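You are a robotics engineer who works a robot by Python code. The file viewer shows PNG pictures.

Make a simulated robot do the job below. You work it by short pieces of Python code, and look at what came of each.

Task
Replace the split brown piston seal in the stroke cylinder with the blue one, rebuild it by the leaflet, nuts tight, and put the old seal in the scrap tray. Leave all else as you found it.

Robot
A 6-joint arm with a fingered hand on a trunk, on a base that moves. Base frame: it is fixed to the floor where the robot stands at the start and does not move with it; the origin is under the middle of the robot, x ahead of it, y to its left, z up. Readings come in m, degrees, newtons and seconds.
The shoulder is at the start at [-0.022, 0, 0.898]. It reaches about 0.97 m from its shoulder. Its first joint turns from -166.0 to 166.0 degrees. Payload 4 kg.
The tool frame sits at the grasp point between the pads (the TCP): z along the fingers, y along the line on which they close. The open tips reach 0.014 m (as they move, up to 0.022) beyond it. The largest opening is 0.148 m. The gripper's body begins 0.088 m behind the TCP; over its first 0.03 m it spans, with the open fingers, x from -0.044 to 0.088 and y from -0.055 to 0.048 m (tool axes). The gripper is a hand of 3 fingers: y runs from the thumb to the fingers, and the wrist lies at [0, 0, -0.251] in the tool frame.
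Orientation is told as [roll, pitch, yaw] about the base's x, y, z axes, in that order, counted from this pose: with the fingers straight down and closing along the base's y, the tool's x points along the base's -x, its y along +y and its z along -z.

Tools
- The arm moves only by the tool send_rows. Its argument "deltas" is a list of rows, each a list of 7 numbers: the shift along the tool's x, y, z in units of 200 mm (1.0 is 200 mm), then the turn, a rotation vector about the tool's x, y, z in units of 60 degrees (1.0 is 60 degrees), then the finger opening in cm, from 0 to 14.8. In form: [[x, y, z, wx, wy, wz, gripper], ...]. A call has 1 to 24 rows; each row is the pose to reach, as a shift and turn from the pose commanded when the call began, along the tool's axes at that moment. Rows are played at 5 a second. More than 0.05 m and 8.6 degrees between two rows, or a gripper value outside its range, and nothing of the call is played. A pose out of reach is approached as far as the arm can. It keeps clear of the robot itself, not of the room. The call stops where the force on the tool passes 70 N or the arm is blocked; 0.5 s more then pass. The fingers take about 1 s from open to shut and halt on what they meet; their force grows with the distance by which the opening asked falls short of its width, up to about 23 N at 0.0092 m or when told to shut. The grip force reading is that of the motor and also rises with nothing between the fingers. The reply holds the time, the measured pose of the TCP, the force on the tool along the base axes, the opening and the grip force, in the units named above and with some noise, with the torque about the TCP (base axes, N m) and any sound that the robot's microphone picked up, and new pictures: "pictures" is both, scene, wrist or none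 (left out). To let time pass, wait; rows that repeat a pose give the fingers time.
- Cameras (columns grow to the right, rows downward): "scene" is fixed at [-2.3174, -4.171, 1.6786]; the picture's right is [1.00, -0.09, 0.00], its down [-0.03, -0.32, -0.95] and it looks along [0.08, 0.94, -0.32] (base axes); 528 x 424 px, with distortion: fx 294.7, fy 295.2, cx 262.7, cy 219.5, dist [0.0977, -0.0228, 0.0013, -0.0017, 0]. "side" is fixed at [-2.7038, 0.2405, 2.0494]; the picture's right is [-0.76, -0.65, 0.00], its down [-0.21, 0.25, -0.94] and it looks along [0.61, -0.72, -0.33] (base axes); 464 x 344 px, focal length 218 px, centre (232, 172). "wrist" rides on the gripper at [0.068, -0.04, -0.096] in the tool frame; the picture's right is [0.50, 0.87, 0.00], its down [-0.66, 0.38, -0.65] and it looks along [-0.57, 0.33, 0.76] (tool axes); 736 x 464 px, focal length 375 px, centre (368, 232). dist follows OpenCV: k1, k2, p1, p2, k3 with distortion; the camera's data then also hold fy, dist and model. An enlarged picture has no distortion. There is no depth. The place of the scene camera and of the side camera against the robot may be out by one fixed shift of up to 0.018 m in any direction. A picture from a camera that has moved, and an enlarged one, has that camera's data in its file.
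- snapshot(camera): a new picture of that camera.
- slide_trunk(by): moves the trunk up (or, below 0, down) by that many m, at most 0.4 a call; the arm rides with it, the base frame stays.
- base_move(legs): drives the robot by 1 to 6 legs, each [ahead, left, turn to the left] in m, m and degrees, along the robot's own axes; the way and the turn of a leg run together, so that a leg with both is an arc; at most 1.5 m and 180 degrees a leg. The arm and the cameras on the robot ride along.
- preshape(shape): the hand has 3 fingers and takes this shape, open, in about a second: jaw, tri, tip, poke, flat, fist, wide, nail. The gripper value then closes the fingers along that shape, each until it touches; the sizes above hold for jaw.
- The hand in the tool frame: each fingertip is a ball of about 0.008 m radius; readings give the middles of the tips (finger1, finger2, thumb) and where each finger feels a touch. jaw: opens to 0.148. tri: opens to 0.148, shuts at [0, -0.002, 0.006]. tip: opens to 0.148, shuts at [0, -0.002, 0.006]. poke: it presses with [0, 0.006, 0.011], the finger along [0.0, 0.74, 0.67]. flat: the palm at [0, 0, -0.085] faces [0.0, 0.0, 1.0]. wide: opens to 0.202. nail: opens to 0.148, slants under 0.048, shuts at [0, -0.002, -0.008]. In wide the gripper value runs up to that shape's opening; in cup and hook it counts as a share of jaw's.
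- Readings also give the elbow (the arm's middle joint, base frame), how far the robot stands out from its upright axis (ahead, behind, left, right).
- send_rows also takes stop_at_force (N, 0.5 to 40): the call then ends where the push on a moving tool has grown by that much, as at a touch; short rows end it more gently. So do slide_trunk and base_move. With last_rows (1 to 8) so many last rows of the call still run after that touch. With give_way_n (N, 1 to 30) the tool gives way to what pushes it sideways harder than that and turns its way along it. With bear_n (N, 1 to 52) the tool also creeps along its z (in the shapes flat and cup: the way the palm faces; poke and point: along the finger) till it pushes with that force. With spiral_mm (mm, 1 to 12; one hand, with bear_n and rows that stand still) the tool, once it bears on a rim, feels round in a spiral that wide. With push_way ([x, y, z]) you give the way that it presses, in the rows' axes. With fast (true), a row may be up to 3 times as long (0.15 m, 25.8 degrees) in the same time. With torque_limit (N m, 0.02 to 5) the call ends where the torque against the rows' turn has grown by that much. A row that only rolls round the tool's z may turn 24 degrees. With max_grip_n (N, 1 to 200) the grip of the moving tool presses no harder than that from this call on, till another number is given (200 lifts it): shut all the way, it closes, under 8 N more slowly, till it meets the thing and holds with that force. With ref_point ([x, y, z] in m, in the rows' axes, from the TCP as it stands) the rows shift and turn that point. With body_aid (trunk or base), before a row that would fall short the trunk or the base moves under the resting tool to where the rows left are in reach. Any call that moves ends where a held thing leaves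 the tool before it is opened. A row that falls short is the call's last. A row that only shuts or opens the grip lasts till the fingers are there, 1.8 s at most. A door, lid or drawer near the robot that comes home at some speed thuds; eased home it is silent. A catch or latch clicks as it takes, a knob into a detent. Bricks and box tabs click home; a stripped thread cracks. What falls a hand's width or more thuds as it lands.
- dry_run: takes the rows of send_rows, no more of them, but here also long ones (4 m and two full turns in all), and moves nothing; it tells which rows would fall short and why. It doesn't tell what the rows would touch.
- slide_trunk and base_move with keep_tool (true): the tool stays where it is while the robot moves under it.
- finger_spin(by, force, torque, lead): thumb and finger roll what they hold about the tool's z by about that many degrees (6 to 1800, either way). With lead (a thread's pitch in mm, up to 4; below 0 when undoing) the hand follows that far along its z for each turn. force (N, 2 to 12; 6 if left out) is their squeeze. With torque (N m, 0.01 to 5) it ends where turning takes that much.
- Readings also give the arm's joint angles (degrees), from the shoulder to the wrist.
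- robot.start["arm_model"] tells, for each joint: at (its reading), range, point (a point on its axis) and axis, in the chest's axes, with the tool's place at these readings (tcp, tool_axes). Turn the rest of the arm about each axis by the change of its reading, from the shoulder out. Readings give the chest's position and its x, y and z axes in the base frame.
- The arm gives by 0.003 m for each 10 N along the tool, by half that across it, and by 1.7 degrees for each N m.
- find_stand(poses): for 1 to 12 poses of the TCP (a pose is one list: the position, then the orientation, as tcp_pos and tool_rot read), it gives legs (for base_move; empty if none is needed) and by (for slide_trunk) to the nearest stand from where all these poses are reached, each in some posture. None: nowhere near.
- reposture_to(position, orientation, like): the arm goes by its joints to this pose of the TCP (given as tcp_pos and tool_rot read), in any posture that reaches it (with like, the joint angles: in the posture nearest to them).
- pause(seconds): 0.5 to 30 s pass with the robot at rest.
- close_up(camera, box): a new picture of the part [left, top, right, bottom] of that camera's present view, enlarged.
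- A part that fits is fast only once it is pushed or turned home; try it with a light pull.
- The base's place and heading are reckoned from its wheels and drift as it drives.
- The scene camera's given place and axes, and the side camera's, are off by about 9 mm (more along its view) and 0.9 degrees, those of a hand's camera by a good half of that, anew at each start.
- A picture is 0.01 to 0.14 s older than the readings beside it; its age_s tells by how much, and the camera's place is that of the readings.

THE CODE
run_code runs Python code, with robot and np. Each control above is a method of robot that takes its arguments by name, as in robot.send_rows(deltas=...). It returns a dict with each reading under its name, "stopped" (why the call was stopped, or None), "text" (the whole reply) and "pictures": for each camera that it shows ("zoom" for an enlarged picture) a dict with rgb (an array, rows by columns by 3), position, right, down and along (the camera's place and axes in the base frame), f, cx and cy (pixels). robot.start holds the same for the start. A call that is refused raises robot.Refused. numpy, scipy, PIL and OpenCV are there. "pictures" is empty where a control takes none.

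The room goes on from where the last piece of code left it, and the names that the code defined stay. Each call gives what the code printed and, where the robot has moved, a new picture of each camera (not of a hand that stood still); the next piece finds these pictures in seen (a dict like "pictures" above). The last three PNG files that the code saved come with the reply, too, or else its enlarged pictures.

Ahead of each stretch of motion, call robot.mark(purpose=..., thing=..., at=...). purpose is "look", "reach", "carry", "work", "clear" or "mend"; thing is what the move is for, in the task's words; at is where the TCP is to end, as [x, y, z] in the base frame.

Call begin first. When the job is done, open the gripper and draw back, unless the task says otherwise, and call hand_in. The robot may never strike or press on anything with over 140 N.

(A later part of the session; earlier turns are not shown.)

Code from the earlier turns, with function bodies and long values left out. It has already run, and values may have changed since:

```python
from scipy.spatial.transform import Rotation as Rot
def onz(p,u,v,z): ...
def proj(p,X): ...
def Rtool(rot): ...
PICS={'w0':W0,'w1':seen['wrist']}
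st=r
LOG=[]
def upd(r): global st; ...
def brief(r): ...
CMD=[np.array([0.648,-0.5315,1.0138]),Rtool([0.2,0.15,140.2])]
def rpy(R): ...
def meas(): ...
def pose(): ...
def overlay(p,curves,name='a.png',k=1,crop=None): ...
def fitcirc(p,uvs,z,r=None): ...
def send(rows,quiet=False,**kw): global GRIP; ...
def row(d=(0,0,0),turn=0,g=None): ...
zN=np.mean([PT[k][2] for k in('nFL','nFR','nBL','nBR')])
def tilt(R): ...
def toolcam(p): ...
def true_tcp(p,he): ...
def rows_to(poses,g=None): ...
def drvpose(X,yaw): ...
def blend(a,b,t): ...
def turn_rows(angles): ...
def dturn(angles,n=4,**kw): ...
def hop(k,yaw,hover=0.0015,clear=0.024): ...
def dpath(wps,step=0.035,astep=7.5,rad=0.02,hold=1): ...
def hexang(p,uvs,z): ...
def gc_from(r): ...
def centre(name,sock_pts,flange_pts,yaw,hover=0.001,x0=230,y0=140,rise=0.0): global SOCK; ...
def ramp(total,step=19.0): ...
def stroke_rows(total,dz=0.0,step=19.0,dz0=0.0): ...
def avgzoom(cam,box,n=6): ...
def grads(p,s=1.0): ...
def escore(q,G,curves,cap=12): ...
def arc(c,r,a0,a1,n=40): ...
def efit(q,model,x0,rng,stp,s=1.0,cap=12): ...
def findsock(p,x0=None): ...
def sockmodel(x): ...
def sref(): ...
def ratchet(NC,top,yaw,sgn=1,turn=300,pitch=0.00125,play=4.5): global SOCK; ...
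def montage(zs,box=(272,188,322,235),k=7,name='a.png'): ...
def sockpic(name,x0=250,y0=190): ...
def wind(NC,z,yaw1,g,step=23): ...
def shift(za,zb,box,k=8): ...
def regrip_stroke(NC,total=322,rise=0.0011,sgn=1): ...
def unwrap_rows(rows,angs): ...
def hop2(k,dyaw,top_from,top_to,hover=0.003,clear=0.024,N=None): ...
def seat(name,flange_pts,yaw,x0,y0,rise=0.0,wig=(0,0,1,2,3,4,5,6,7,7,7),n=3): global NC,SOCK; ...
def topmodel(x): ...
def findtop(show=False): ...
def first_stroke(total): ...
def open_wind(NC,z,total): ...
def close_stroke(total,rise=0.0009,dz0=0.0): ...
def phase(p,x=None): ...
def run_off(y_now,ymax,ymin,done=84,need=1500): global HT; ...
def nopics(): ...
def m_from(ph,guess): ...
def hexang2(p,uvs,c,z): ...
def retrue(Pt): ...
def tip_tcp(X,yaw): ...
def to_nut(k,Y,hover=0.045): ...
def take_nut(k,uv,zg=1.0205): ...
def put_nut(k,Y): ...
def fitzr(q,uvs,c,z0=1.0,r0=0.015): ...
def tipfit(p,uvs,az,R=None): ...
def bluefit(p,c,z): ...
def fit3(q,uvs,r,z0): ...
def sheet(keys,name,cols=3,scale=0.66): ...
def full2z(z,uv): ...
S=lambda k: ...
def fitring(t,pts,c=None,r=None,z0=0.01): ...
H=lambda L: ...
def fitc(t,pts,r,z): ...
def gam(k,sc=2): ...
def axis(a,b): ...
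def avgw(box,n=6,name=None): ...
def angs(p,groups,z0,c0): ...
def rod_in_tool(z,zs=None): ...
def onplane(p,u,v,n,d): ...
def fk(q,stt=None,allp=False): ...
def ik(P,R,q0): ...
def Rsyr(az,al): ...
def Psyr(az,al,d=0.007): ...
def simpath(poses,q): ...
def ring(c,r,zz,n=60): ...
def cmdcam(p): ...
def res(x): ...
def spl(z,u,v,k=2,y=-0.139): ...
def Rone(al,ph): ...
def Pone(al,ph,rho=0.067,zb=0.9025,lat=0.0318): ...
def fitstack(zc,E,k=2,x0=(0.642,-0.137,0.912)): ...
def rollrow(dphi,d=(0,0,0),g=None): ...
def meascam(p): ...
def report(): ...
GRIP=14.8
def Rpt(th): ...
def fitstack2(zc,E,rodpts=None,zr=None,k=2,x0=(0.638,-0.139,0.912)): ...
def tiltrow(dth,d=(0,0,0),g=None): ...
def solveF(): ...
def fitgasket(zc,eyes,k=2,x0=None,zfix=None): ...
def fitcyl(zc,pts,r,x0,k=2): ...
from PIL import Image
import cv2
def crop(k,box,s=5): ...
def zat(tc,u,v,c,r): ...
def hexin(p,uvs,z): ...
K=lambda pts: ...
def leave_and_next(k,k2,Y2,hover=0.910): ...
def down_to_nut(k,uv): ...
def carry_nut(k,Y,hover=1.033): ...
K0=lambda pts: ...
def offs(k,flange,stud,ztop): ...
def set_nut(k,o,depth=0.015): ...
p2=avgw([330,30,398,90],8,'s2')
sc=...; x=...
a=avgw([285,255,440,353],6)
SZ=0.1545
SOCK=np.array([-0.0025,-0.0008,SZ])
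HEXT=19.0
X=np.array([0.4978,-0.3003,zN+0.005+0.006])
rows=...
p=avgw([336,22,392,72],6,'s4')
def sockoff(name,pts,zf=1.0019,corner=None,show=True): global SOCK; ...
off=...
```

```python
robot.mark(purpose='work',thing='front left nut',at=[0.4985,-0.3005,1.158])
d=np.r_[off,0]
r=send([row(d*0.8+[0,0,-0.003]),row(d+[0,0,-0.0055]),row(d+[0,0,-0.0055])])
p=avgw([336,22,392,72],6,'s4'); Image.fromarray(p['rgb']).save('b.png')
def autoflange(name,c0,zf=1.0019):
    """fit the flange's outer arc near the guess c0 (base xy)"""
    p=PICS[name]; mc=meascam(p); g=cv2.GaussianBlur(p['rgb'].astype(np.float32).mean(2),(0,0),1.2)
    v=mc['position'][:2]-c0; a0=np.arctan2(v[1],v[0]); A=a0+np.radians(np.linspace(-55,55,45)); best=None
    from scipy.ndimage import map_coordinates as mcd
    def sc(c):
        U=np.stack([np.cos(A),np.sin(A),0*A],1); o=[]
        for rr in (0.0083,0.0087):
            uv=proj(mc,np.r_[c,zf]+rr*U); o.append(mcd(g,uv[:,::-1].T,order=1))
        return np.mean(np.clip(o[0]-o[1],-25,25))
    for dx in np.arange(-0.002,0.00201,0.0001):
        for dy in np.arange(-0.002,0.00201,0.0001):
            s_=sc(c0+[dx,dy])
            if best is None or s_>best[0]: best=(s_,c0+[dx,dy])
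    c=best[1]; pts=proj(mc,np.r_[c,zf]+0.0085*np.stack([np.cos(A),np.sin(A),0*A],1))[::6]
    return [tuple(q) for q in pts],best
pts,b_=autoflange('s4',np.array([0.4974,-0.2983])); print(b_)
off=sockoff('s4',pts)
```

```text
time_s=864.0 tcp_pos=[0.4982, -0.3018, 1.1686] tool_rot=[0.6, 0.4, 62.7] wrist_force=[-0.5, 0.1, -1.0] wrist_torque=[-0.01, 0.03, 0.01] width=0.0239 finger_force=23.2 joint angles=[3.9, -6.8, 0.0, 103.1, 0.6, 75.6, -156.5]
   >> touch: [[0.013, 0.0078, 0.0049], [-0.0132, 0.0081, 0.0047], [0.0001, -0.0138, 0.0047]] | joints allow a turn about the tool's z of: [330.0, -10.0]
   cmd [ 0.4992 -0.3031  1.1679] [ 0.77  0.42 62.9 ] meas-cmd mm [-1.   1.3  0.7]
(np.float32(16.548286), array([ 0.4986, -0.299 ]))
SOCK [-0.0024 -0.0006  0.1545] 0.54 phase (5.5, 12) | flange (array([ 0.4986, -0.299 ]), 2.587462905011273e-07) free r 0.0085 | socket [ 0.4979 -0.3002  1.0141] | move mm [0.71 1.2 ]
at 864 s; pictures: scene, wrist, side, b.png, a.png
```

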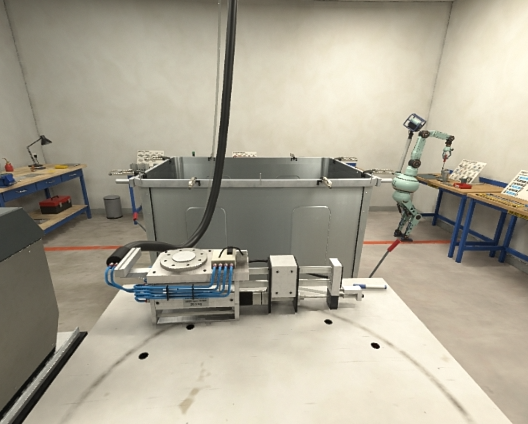

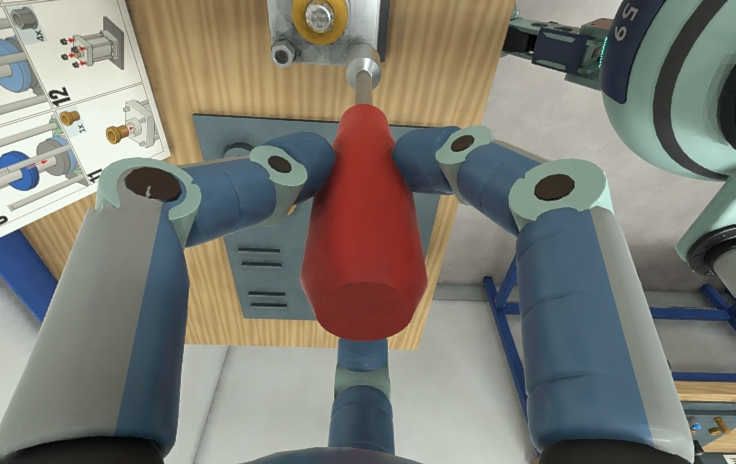

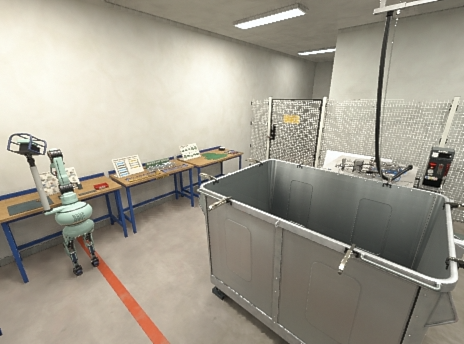

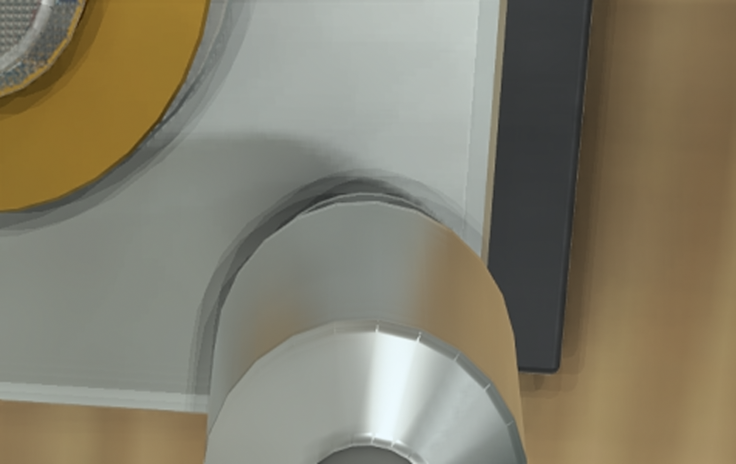

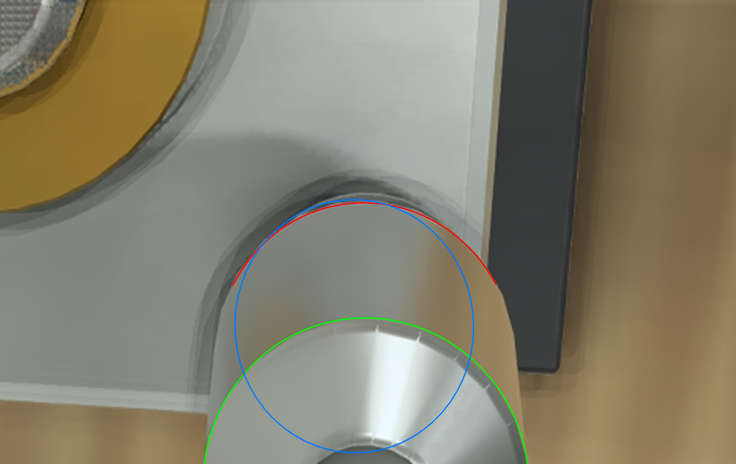

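```python
p=PICS['s4']; mc=meascam(p)
print(fitcirc(mc,[(362,193),(330,198),(395,198),(305,211),(420,209)],1.0019,0.0085))
print('cap edges now',onz(mc,100,404,0.9965),onz(mc,491,120,0.9965),'bush edge',onz(mc,130,160,1.019))
pm,Rm=meas(); print(pm+Rm@SOCK)
l=LOG[-2]; print(l['tcp_pos'],l['tool_rot'])
t=toolcam(p); P_,R_=np.array(l['tcp_pos']),Rtool(l['tool_rot']); q=dict(t); q['position']=P_+R_@t['position']
for k in ('right','down','along'): q[k]=R_@t[k]
print('cap edges before',onz(q,100,353,0.9965),onz(q,476,120,0.9965),'bush edge',onz(q,105,112,1.019))
```

```text
(array([ 0.4978, -0.2994]), 5.671074066936413e-05)
cap edges now [ 0.517  -0.2915  0.9965] [ 0.4893 -0.3116  0.9965] bush edge [ 0.5135 -0.3136  1.019 ]
[ 0.4979 -0.3002  1.0141]
[0.4969, -0.2989, 1.175] [0.6, 0.4, 62.7]
cap edges before [ 0.5161 -0.2903  0.9965] [ 0.4889 -0.3072  0.9965] bush edge [ 0.5141 -0.312   1.019 ]
at 864 s; pictures: none, as the robot has not moved
```

```python
r=send([row([0,0.0008,0.0]),row([0,0.0008,0.0])],quiet=True); print(r['tcp_pos'],r['wrist_force'])
p=avgw([336,22,392,72],4,'s4'); Image.fromarray(p['rgb']).save('b.png')
z0=st['tcp_pos'][2]
r=dturn([0,0,0,0,0,0,0,0,0,0],n=3); print('sank',z0-r['tcp_pos'][2])
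p=avgw([336,22,392,72],4,'s5'); Image.fromarray(p['rgb']).save('a.png')
```

```text
[0.4981, -0.3018, 1.1688] [-0.6, -0.4, -1.7]
time_s=866.8 tcp_pos=[0.4981, -0.3019, 1.1642] tool_rot=[0.6, 0.4, 62.7] wrist_force=[-0.6, -1.0, 2.2] wrist_torque=[0.01, -0.02, 0.0] width=0.0242 finger_force=23.1 joint angles=[3.7, -6.8, 0.0, 103.7, 0.6, 74.9, -156.3]
   >> mean force: [0.03, -0.14, 0.71] | touch: [[0.013, 0.0072, 0.0053], [-0.0128, 0.0096, 0.0056], [-0.0003, -0.0136, 0.0051]] | joints allow a turn about the tool's z of: [320.0, -10.0]
   cmd [ 0.4992 -0.3023  1.1631] [ 0.77  0.42 62.9 ] meas-cmd mm [-1.1  0.4  1.1]
sank 0.0046000000000001595
at 867 s; pictures: scene, wrist, side, b.png, a.png
```

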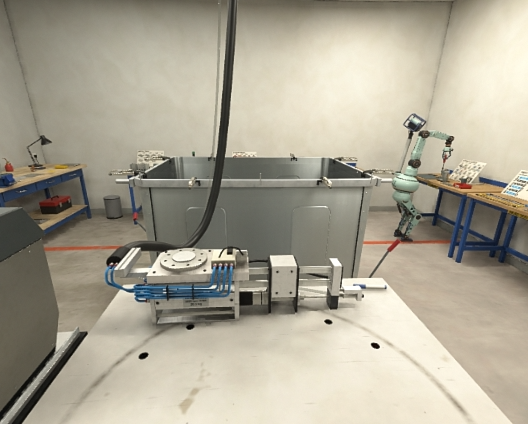

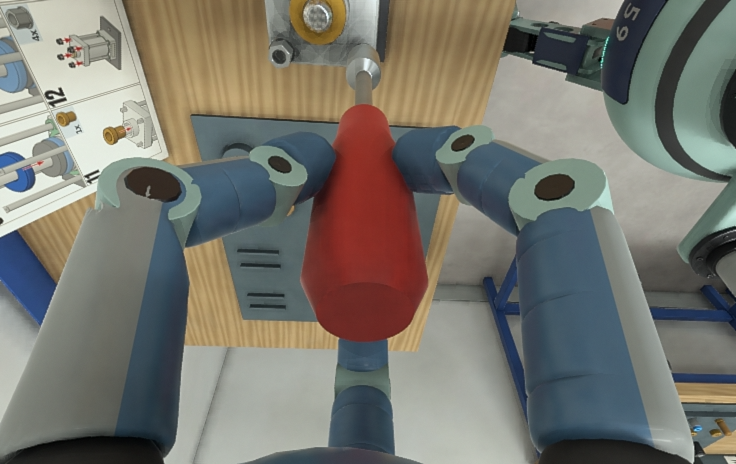

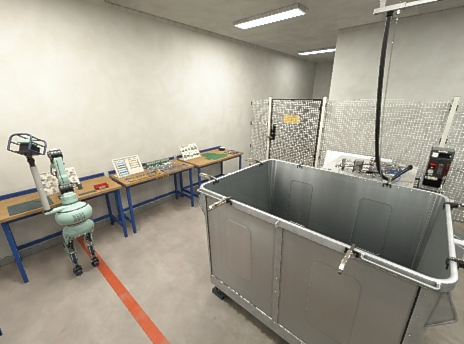

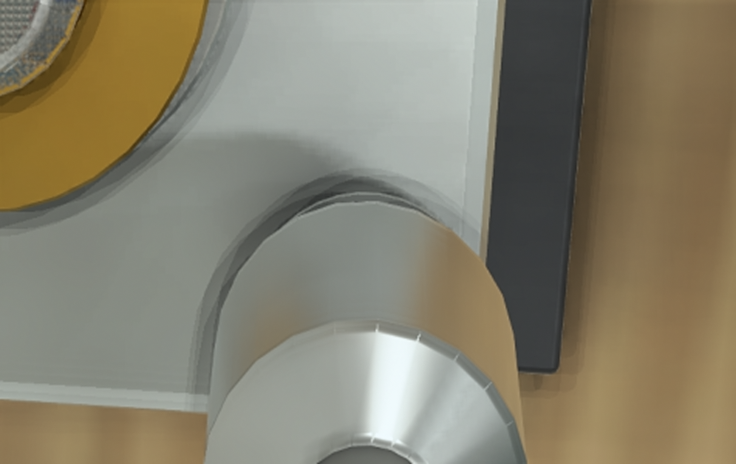

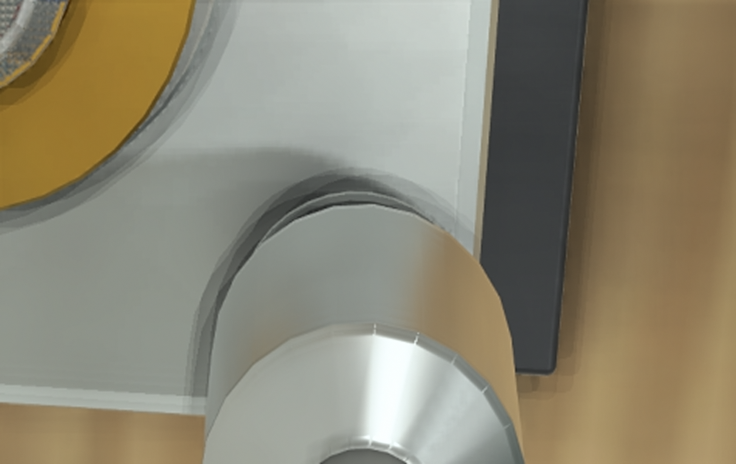

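```python
z0=st['tcp_pos'][2]
r=dturn([-1,-2,-3,-4,-6,-8,-12,-18,-25,-32,-39,-46,-53,-60,-66,-70,-70],n=4); print('sank',z0-r['tcp_pos'][2])
p=avgw([320,10,408,80],4,'s5'); Image.fromarray(p['rgb']).save('a.png')
z=avgzoom('scene',[443,170,447,173],6); Image.fromarray(cv2.resize(z['rgb'][60:260,150:370],None,fx=3,fy=3,interpolation=cv2.INTER_CUBIC)).save('b.png')
```

```text
time_s=870.6 tcp_pos=[0.4954, -0.3006, 1.1567] tool_rot=[0.9, 0.3, -7.2] wrist_force=[-0.1, 0.4, 0.3] wrist_torque=[0.01, -0.01, 0.0] width=0.0253 finger_force=22.4 joint angles=[4.5, -7.2, 0.0, 105.4, 1.7, 73.3, -87.6]
   >> touch: [[0.0137, 0.0078, 0.0045], [-0.0122, 0.0085, 0.0046], [-0.0006, -0.0147, 0.0055]] | joints allow a turn about the tool's z of: [260.0, -80.0]
   cmd [ 0.497  -0.3019  1.1562] [ 0.77  0.42 -7.1 ] meas-cmd mm [-1.6  1.3  0.5]
sank 0.00749999999999984
at 871 s; pictures: scene, wrist, side, a.png, b.png
```

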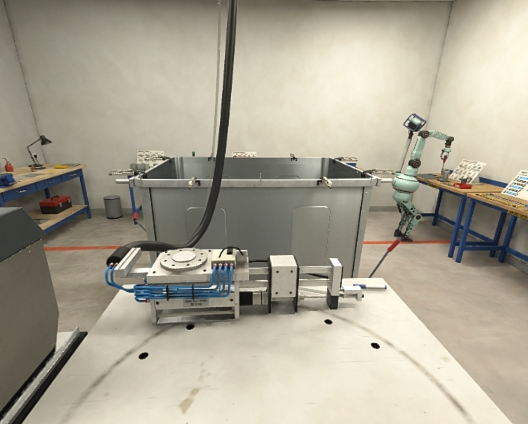

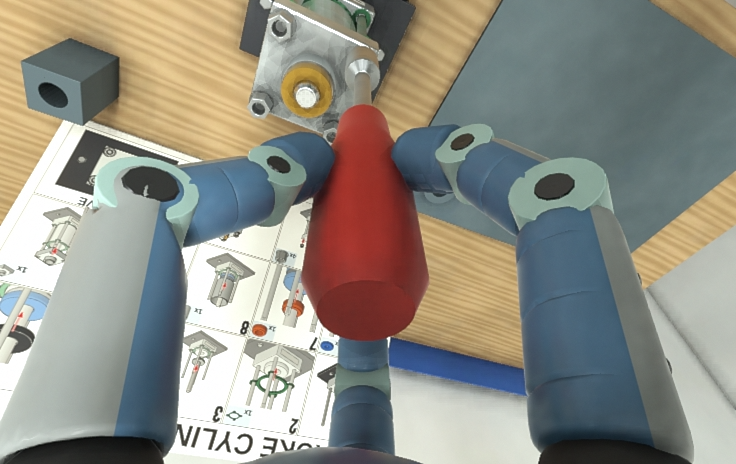

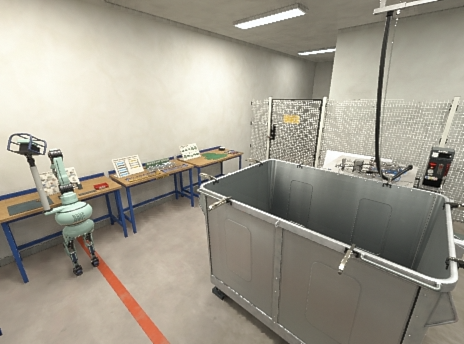

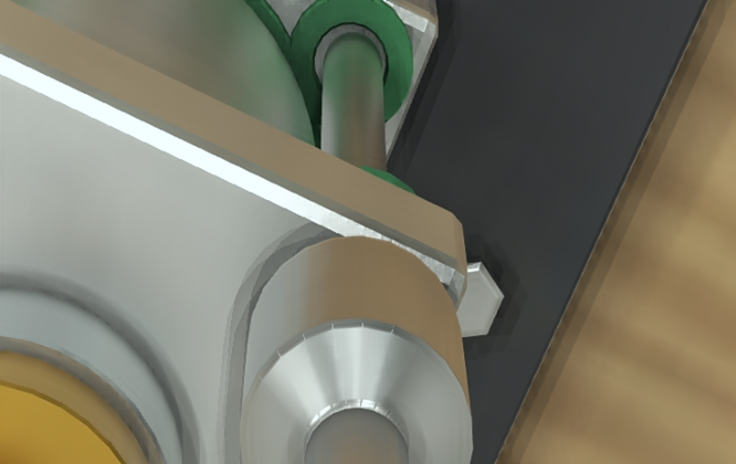

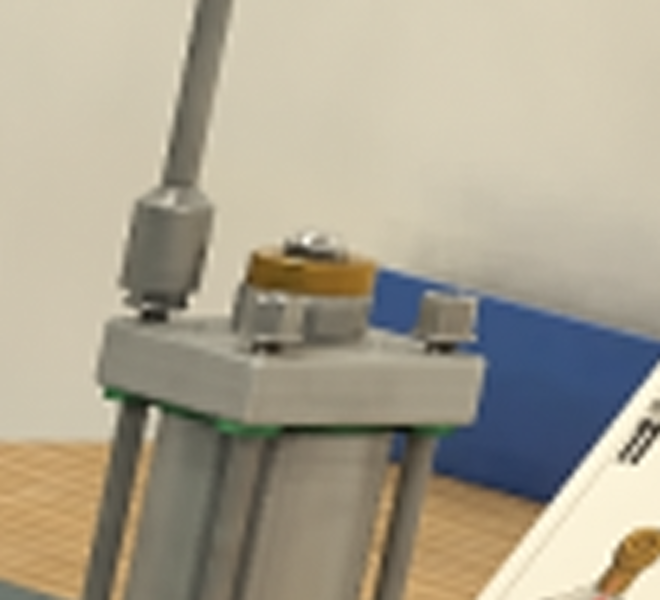

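```python
rows=stroke_rows(-255,-0.0010,step=22)
r=send(rows+[rows[-1]],fast=True,ref_point=sref())
DONE=325
def gap_pic(name,box=[443,171,447,174]):
    z=avgzoom('scene',box,10); PICS[name]=z; return z
z=avgzoom('scene',[443,170,447,173],8); PICS['sc1']=z; Image.fromarray(cv2.resize(z['rgb'][60:260,150:370],None,fx=3,fy=3,interpolation=cv2.INTER_CUBIC)).save('b.png')
x,sc=findtop(); print(x,sc,st['tcp_pos'][2]-x[2])
```

```text
time_s=873.6 tcp_pos=[0.4988, -0.3006, 1.157] tool_rot=[0.8, 0.3, 97.7] wrist_force=[-0.9, -0.6, -0.6] wrist_torque=[-0.02, 0.01, 0.02] width=0.0249 finger_force=23.0 joint angles=[3.3, -6.4, 0.0, 104.5, 0.0, 73.7, 169.0]
   >> touch: [[0.0131, 0.0079, 0.005], [-0.0132, 0.0082, 0.005], [0.0001, -0.014, 0.0055]] | joints allow a turn about the tool's z of: [0.0, -340.0]
   cmd [ 0.5    -0.3015  1.1552] [ 0.77  0.42 97.9 ] meas-cmd mm [-1.2  0.9  1.8]
[-0.0007  0.0011 -0.0408] 0.8366139867857193 1.1977836410197702
at 874 s; pictures: scene, wrist, side, b.png
```

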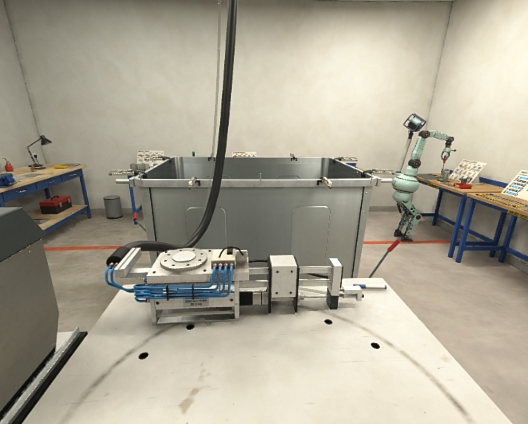

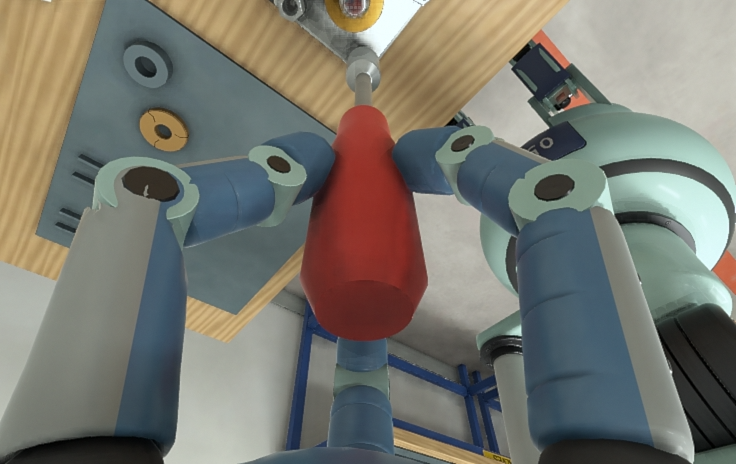

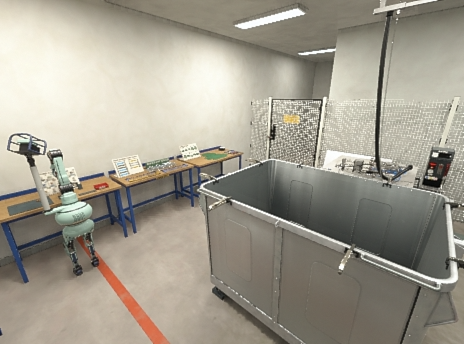

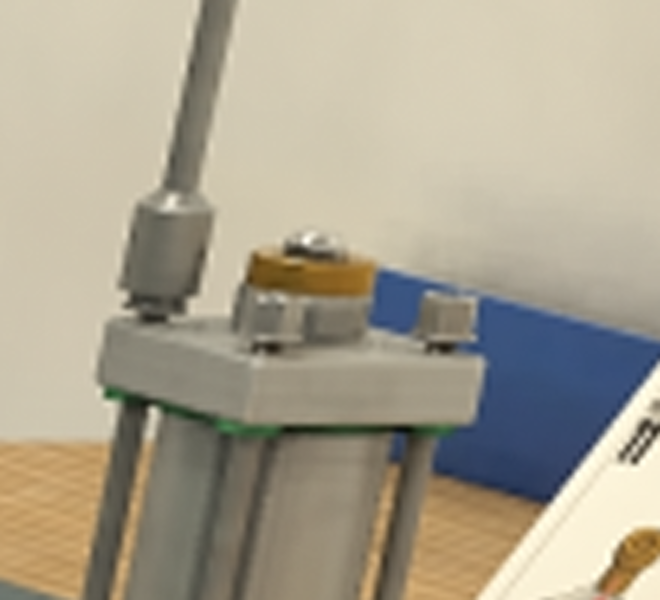

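```python
NC=(CMD[0]+CMD[1]@SOCK)[:2].copy(); print('NC',NC)
def roll(total,step=23,n=2.5,lim=0.15,hold=1,quiet=True):
    y0=st['joint angles'][-1]
    A=list(ramp(total,step)); A+=[A[-1]]*hold
    rows=[[0,0,0,0,0,float(-a/60),GRIP] for a in A]
    P0,R0=pose(); j0=st['joint angles']
    r=upd(robot.send_rows(deltas=rows,bear_n=n,torque_limit=lim))
    Pm,Rm=meas(); turned=-((r['joint angles'][-1]-j0[-1])+(r['joint angles'][0]-j0[0]))
    if r['stopped']:
        rel=Rot.from_matrix(R0.T@Rm).as_rotvec()[2]; CMD[1]=R0@Rot.from_rotvec([0,0,rel]).as_matrix()
    else: CMD[1]=R0@Rot.from_rotvec([0,0,-np.radians(total)]).as_matrix()
    CMD[0]=np.r_[P0[:2],Pm[2]-0.0003*max(0,r['wrist_force'][2]+1.5)]
    print(f"t {r['time_s']} turned {turned:.0f} z {Pm[2]:.4f} yaw {r['tool_rot'][2]} F {r['wrist_force']} T {r['wrist_torque']} w {r['width']} {r['stopped']}")
    return r,turned
def regrip(total,z=None):
    open_wind(NC,CMD[0][2] if z is None else z,total)
    x,sc=findtop(); h=st['tcp_pos'][2]-x[2]
    r=send([row(g=1.0)],quiet=True); print('  top',x.round(4),round(sc,2),'height',round(h,4),'closed',r['wrist_force'],r['wrist_torque'],r['width'])
regrip(331,z=1.156)
r,tn=roll(-330); DONE+=-tn; print(DONE)
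z=avgzoom('scene',[443,170,447,173],8); PICS['sc2']=z; Image.fromarray(cv2.resize(z['rgb'][60:260,150:370],None,fx=3,fy=3,interpolation=cv2.INTER_CUBIC)).save('b.png')
```

```text
NC [ 0.4984 -0.3006]
  top [-0.0006  0.0004 -0.0363] 0.85 height 1.1935 closed [-0.6, -0.2, 0.3] [0.02, -0.01, -0.03] 0.0296
t 883.0 turned -330 z 1.1551 yaw 98.9 F [-0.1, 0.4, 3.9] T [0.07, 0.03, 0.02] w 0.0298 None
655.3
at 883 s; pictures: scene, wrist, side, b.png
```

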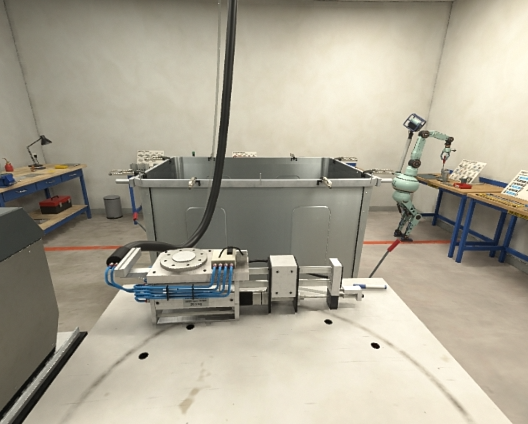

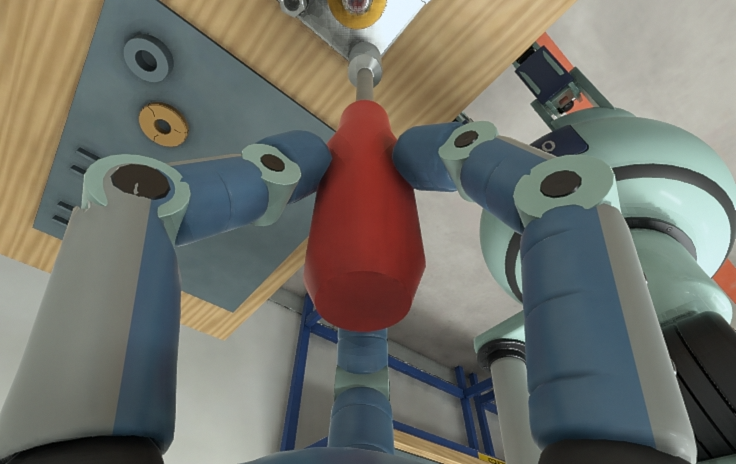

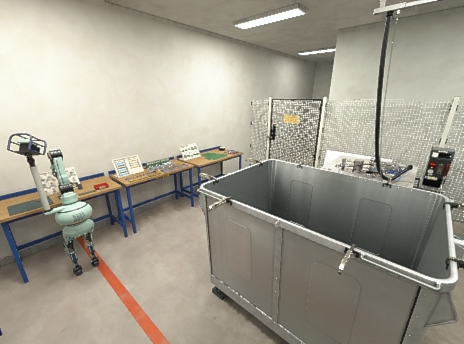

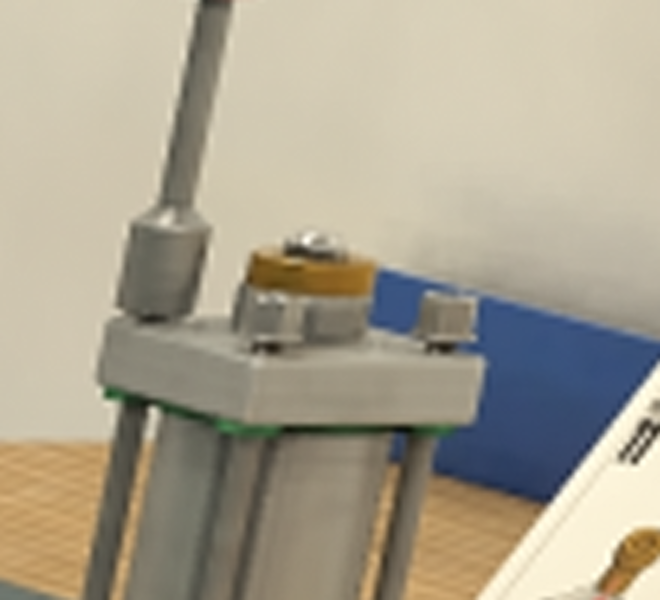

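```python
for i in range(2):
    regrip(330,z=1.1535-0.00115*(i+1))
    r,tn=roll(-330); DONE+=-tn; print(DONE)
    if r['stopped']: break
z=avgzoom('scene',[443,170,447,173],8); PICS['sc3']=z; Image.fromarray(cv2.resize(z['rgb'][60:260,150:370],None,fx=3,fy=3,interpolation=cv2.INTER_CUBIC)).save('b.png')
```

```text
top [-0.0007 -0.0005 -0.0397] 0.86 height 1.1925 closed [-0.1, -1.1, 0.2] [0.03, 0.03, -0.01] 0.0271
t 892.9 turned -330 z 1.1504 yaw 98.8 F [0.3, -0.8, 0.6] T [0.02, -0.03, 0.02] w 0.028 None
985.4
  top [-0.001  -0.0004 -0.0407] 0.88 height 1.1918 closed [0.2, -0.4, -0.4] [0.03, 0.0, 0.02] 0.0286
t 902.5 turned -330 z 1.1481 yaw 99.0 F [-0.4, -0.4, 2.8] T [-0.01, 0.04, 0.02] w 0.0294 None
1315.3
at 902 s; pictures: scene, wrist, side, b.png
```

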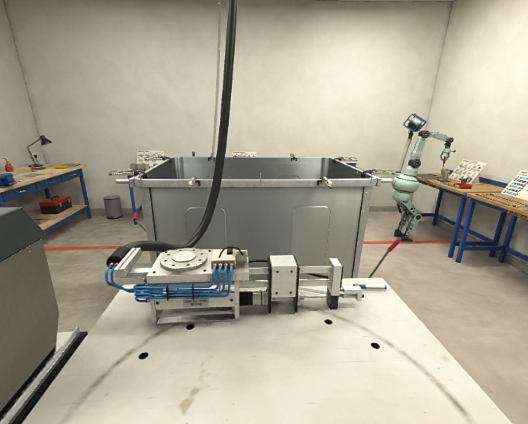

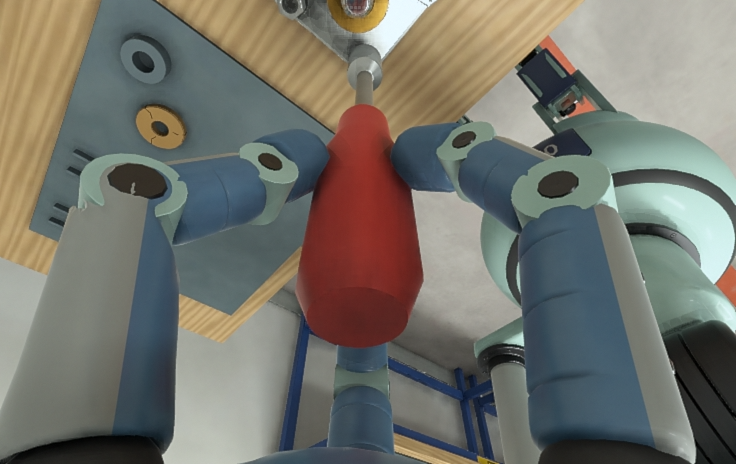

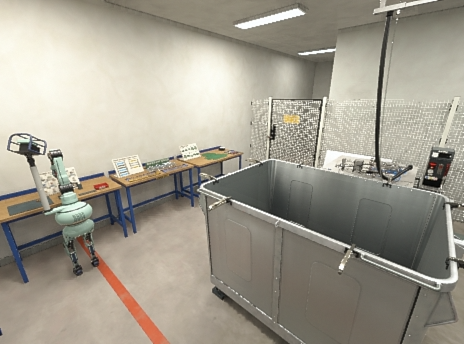

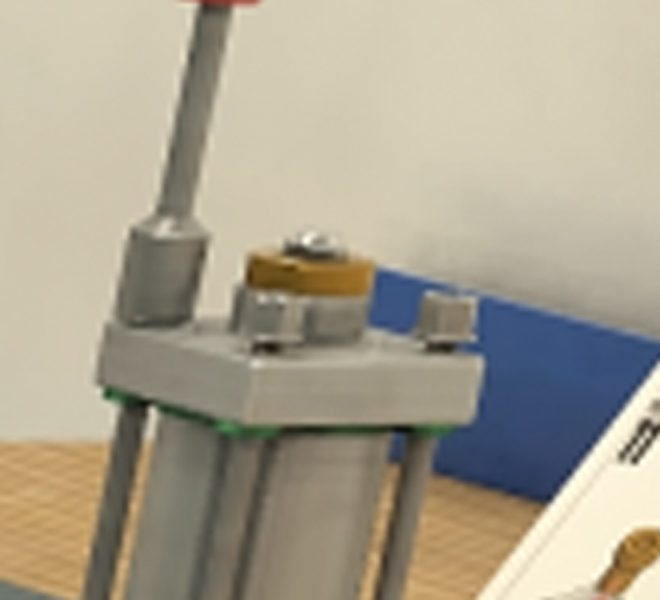

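```python
regrip(330,z=1.1495)
r,tn=roll(-170,step=8,lim=0.15); DONE+=-tn; print(DONE, r['text'])
```

```text
top [-0.0007 -0.0003 -0.0409] 0.85 height 1.1914 closed [0.3, -0.6, -0.1] [-0.03, -0.02, -0.04] 0.0277
t 915.2 turned -170 z 1.1473 yaw -100.9 F [-1.0, 0.6, 3.1] T [0.0, -0.01, 0.13] w 0.0281 None
1485.2 time_s: 915.2
tcp_pos: [0.4974, -0.3, 1.1473]
tool_rot: [0.1, 0.0, -100.9]
wrist_force: [-1.0, 0.6, 3.1]
wrist_torque: [0.0, -0.01, 0.13]
width: 0.0281
finger_force: 22.4
shape: tip
fingertips: [[0.0167, 0.0099, 0.0049], [-0.0168, 0.0097, 0.0049], [0.0001, -0.0196, 0.0055]]
touch: [[0.0137, 0.0063, 0.0048], [-0.0133, 0.0084, 0.0055], [-0.0001, -0.0133, 0.0046]]
joint angles: [3.5, -7.0, 0.0, 106.8, 0.6, 71.2, 7.5]
elbow: [0.1601, -0.2806, 1.4732]
joints allow a turn about the tool's z of: [160.0, -180.0]
trunk travel left (down, up): [-0.251, 0.066]
robot x, y, heading: [0.1382, -0.2801, 0.3]
stands out: [0.409, 0.292, 0.365, 0.26]
chest position: [0.0768, -0.2806, 1.1051]
chest axes: [[0.9882, 0.0029, -0.1532], [-0.0029, 1.0, 0.0], [0.1532, 0.0004, 0.9882]]
at 915 s; pictures: scene, wrist, side, 1752_zoom.png
```

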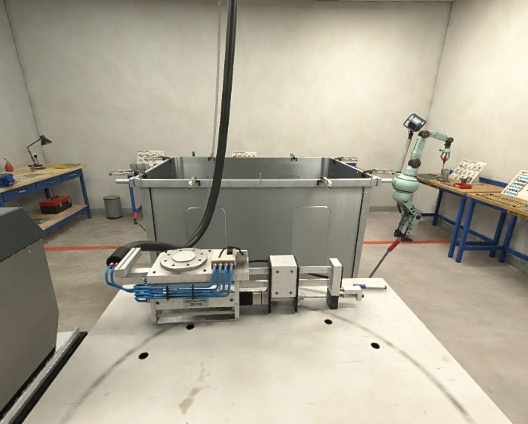

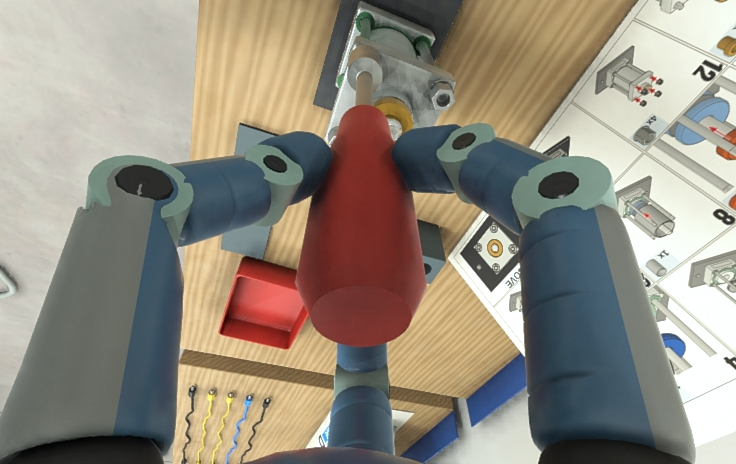

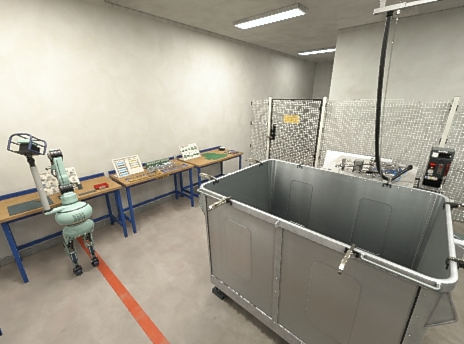

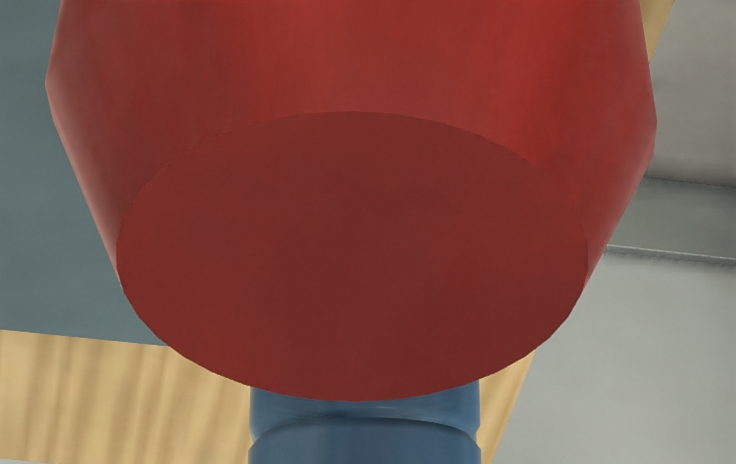

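```python
def tq(n=8):
    v=[robot.snapshot(camera='side').get('wrist_torque') for i in range(n)]
    return None if v[0] is None else np.mean(v,0).round(3)
print(tq())
r,tn=roll(-40,step=5,lim=0.17); DONE+=-tn; print(DONE,tq())
```

```text
None
t 917.4 turned -40 z 1.1471 yaw -140.8 F [-0.9, 0.3, 3.5] T [0.05, 0.03, 0.21] w 0.0282 None
1525.1000000000001 None
at 917 s; pictures: scene, wrist, side
```

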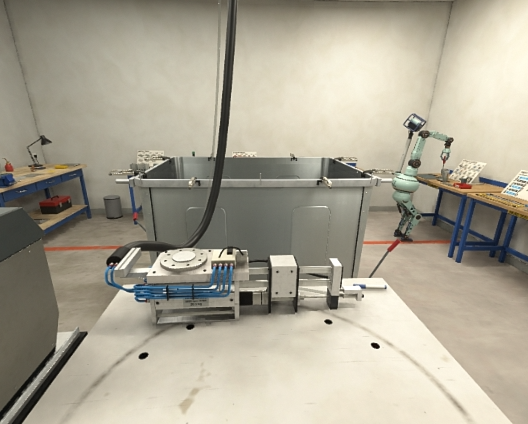

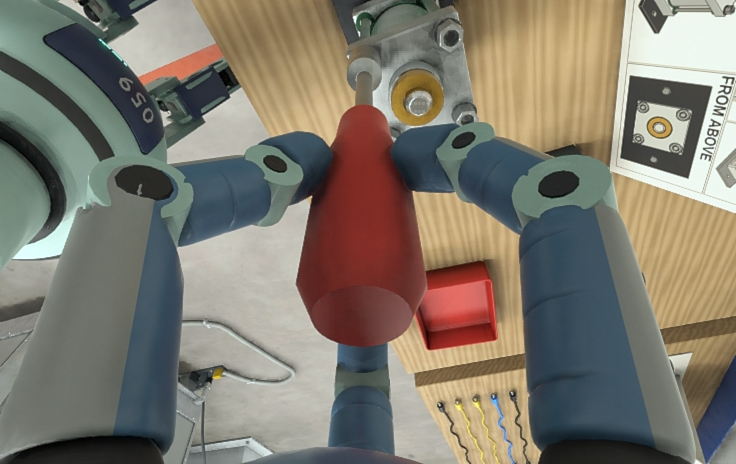

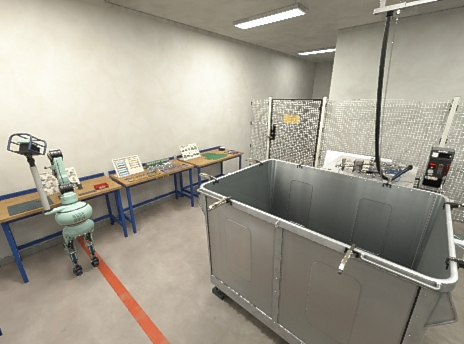

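```python
r,tn=roll(-35,step=3.5,lim=0.16); DONE+=-tn; print(DONE); print([l for l in r['text'].split('\n') if 'sound' in l or 'hear' in l])
a=avgw([285,255,440,353],4,'tp1'); Image.fromarray(a['rgb']).save('a.png')
```

```text
t 920.3 turned -35 z 1.1470 yaw -175.3 F [-0.2, 0.0, 2.5] T [0.0, 0.04, 0.29] w 0.0282 None
1559.7
[]
at 920 s; pictures: scene, wrist, side, a.png
```

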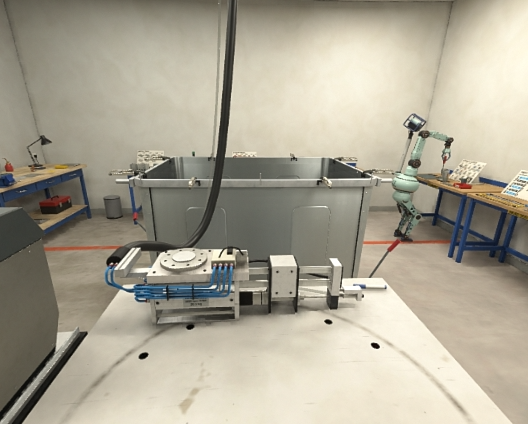

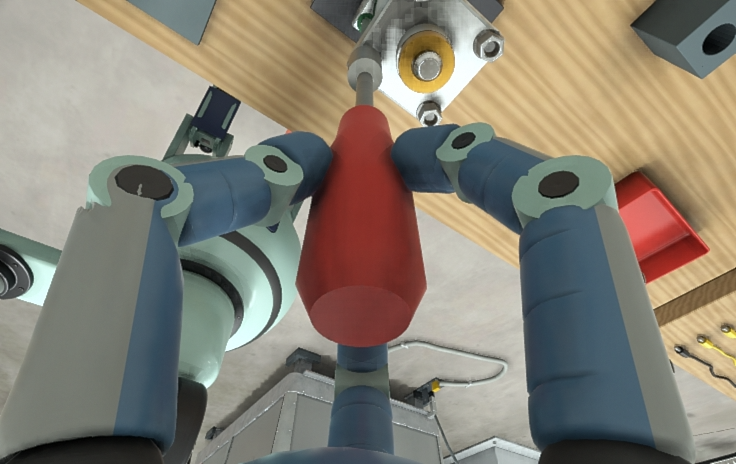

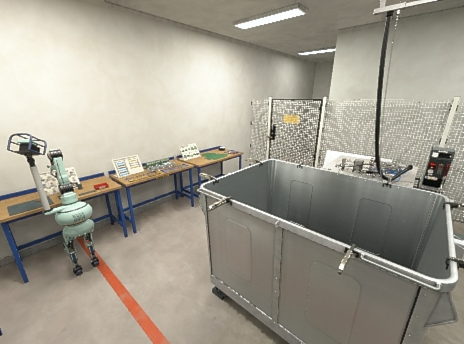

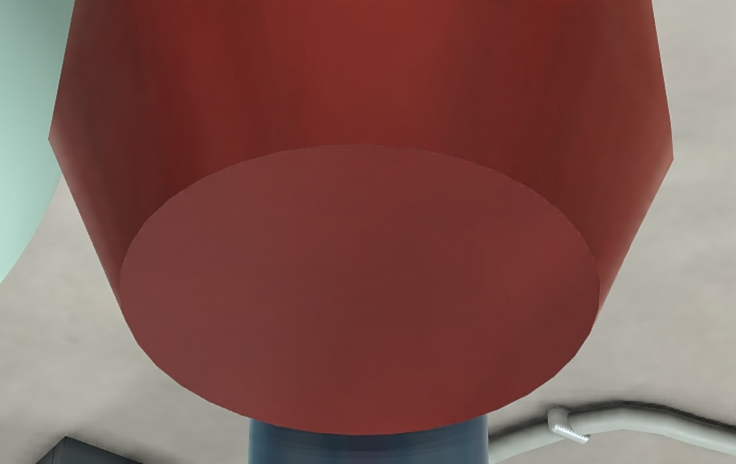

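```python
r,tn=roll(-18,step=3.5,lim=0.14); DONE+=-tn; print(DONE); brief(r)
a=avgw([285,255,440,353],4,'tp1'); Image.fromarray(a['rgb']).save('a.png')
p2=avgw([330,30,398,90],8,'s2'); Image.fromarray(p2['rgb']).save('b.png')
x,sc=findtop(); print(x,sc); TOP=x
SZ=0.1945+x[2]; SOCK[2]=SZ
x,sc=findsock(p2,np.array([-0.001,0.])); print(SZ,x,sc,phase(p2,x))
```

```text
t 922.4 turned -18 z 1.1470 yaw 166.5 F [-0.3, 1.5, 0.9] T [0.02, 0.01, 0.29] w 0.0282 None
1577.8
time_s=922.4 tcp_pos=[0.4975, -0.2997, 1.147] tool_rot=[0.0, 0.1, 166.5] wrist_force=[-0.3, 1.5, 0.9] wrist_torque=[0.02, 0.01, 0.29] width=0.0282 finger_force=22.2 joint angles=[3.4, -7.0, 0.0, 106.9, 0.5, 71.2, 100.2]
   >> touch: [[0.0132, 0.0072, 0.0045], [-0.0129, 0.0082, 0.0052], [0.0, -0.0138, 0.0044]] | joints allow a turn about the tool's z of: [70.0, -270.0]
[ 0.0006 -0.0007 -0.0437] 0.5965890460476378
0.150826004691826 [-0.0013  0.0001] 0.7454437834414869 (3.3, 17)
at 922 s; pictures: scene, wrist, side, a.png, b.png
```

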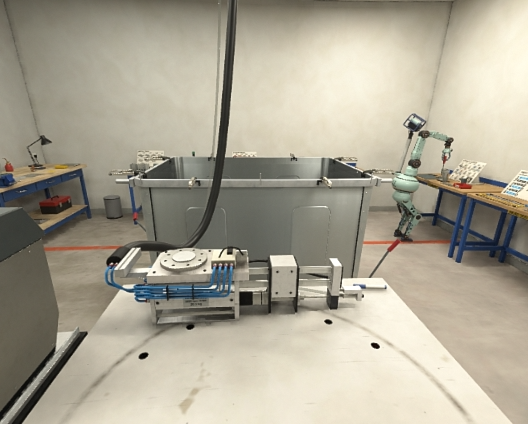

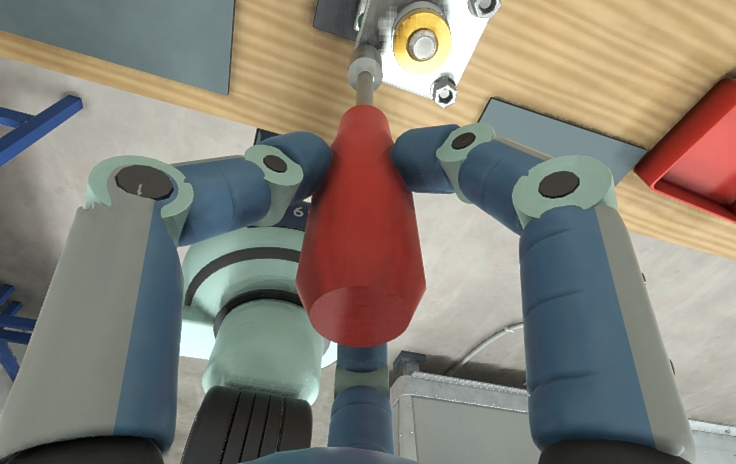

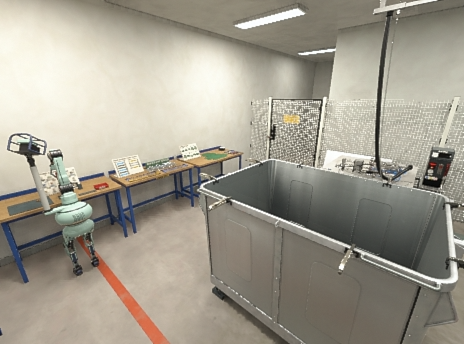

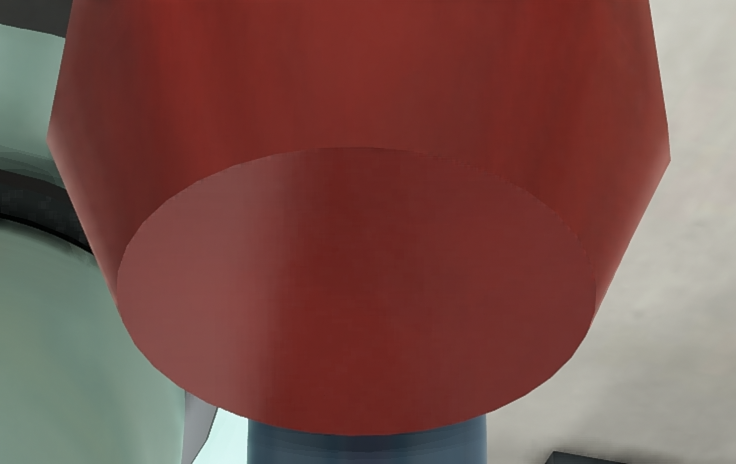

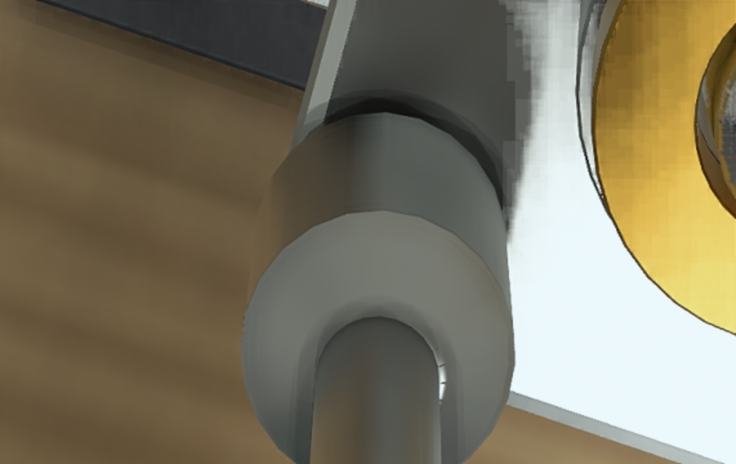

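```python
for i in range(3):
    r=upd(robot.pause(seconds=0.5)); print(r['wrist_torque'],r['wrist_force'],r.get('mean force'))
print(r['text'])
T_=np.array([l['wrist_torque'] for l in LOG if l.get('width') and l['width']>0.036 and l['width']<0.042 and l['tcp_pos'][2]>1.14]); print(T_.mean(0),T_.std(0),len(T_))
for i in range(8,29): l=LOG[i]; print(i,l['tool_rot'][2],l['wrist_torque'],l['tcp_pos'][2])
```

```text
[-0.01, 0.02, 0.33] [0.2, 1.1, 1.4] [-0.02, 0.38, 0.39]
[0.01, 0.01, 0.32] [1.2, 0.6, 0.5] [-0.01, 0.26, 0.3]
[-0.01, -0.04, 0.29] [1.7, -0.1, 0.2] [0.62, 0.06, 0.5]
time_s: 923.9
tcp_pos: [0.4975, -0.2997, 1.147]
tool_rot: [0.0, 0.1, 166.5]
wrist_force: [1.7, -0.1, 0.2]
mean force: [0.62, 0.06, 0.5]
wrist_torque: [-0.01, -0.04, 0.29]
width: 0.0282
finger_force: 22.9
shape: tip
fingertips: [[0.0175, 0.0096, 0.0051], [-0.0168, 0.0097, 0.0049], [0.0001, -0.0196, 0.0055]]
touch: [[0.0123, 0.0071, 0.0046], [-0.0131, 0.0062, 0.0049], [0.0002, -0.0131, 0.0058]]
joint angles: [3.4, -6.9, 0.0, 106.9, 0.5, 71.2, 100.1]
elbow: [0.1601, -0.2806, 1.4732]
trunk travel left (down, up): [-0.251, 0.066]
robot x, y, heading: [0.1382, -0.2801, 0.3]
stands out: [0.462, 0.292, 0.365, 0.26]
chest position: [0.077, -0.2805, 1.1051]
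chest axes: [[0.9882, 0.0029, -0.1533], [-0.0029, 1.0, 0.0], [0.1533, 0.0005, 0.9882]]
[-0.0005 -0.002  -0.    ] [0.0156 0.0189 0.0217] 40
8 -154.2 [-0.03, 0.01, -0.03] 1.1575
9 -154.3 [-0.01, 0.0, 0.02] 1.1588
10 -159.7 [-0.07, -0.03, 0.1] 1.1564
11 -156.3 [-0.11, -0.01, 0.02] 1.1564
12 -142.9 [-0.18, 0.02, -0.24] 1.1514
13 -126.9 [-0.05, -0.07, -0.18] 1.1508
14 -74.5 [0.13, -0.08, -0.03] 1.1492
15 -157.5 [0.01, 0.0, 0.01] 1.1594
16 -157.5 [-0.03, 0.0, -0.02] 1.1583
17 -148.7 [-0.03, 0.01, -0.08] 1.1488
18 -140.9 [-0.17, 0.0, -0.24] 1.1491
19 -73.7 [0.05, -0.09, -0.08] 1.149
20 -157.4 [0.0, 0.0, 0.02] 1.1603
21 -156.3 [0.0, -0.01, 0.02] 1.1605
22 -156.3 [-0.01, -0.02, 0.0] 1.1605
23 -148.8 [-0.03, 0.03, -0.07] 1.15
24 -65.4 [-0.01, -0.01, 0.02] 1.1484
25 -156.6 [0.02, 0.02, -0.02] 1.1611
26 -156.5 [0.02, 0.02, -0.01] 1.1582
27 -148.5 [0.01, -0.01, -0.06] 1.1502
28 -65.1 [-0.01, -0.06, -0.03] 1.1508
at 924 s; pictures: scene, wrist, side
```

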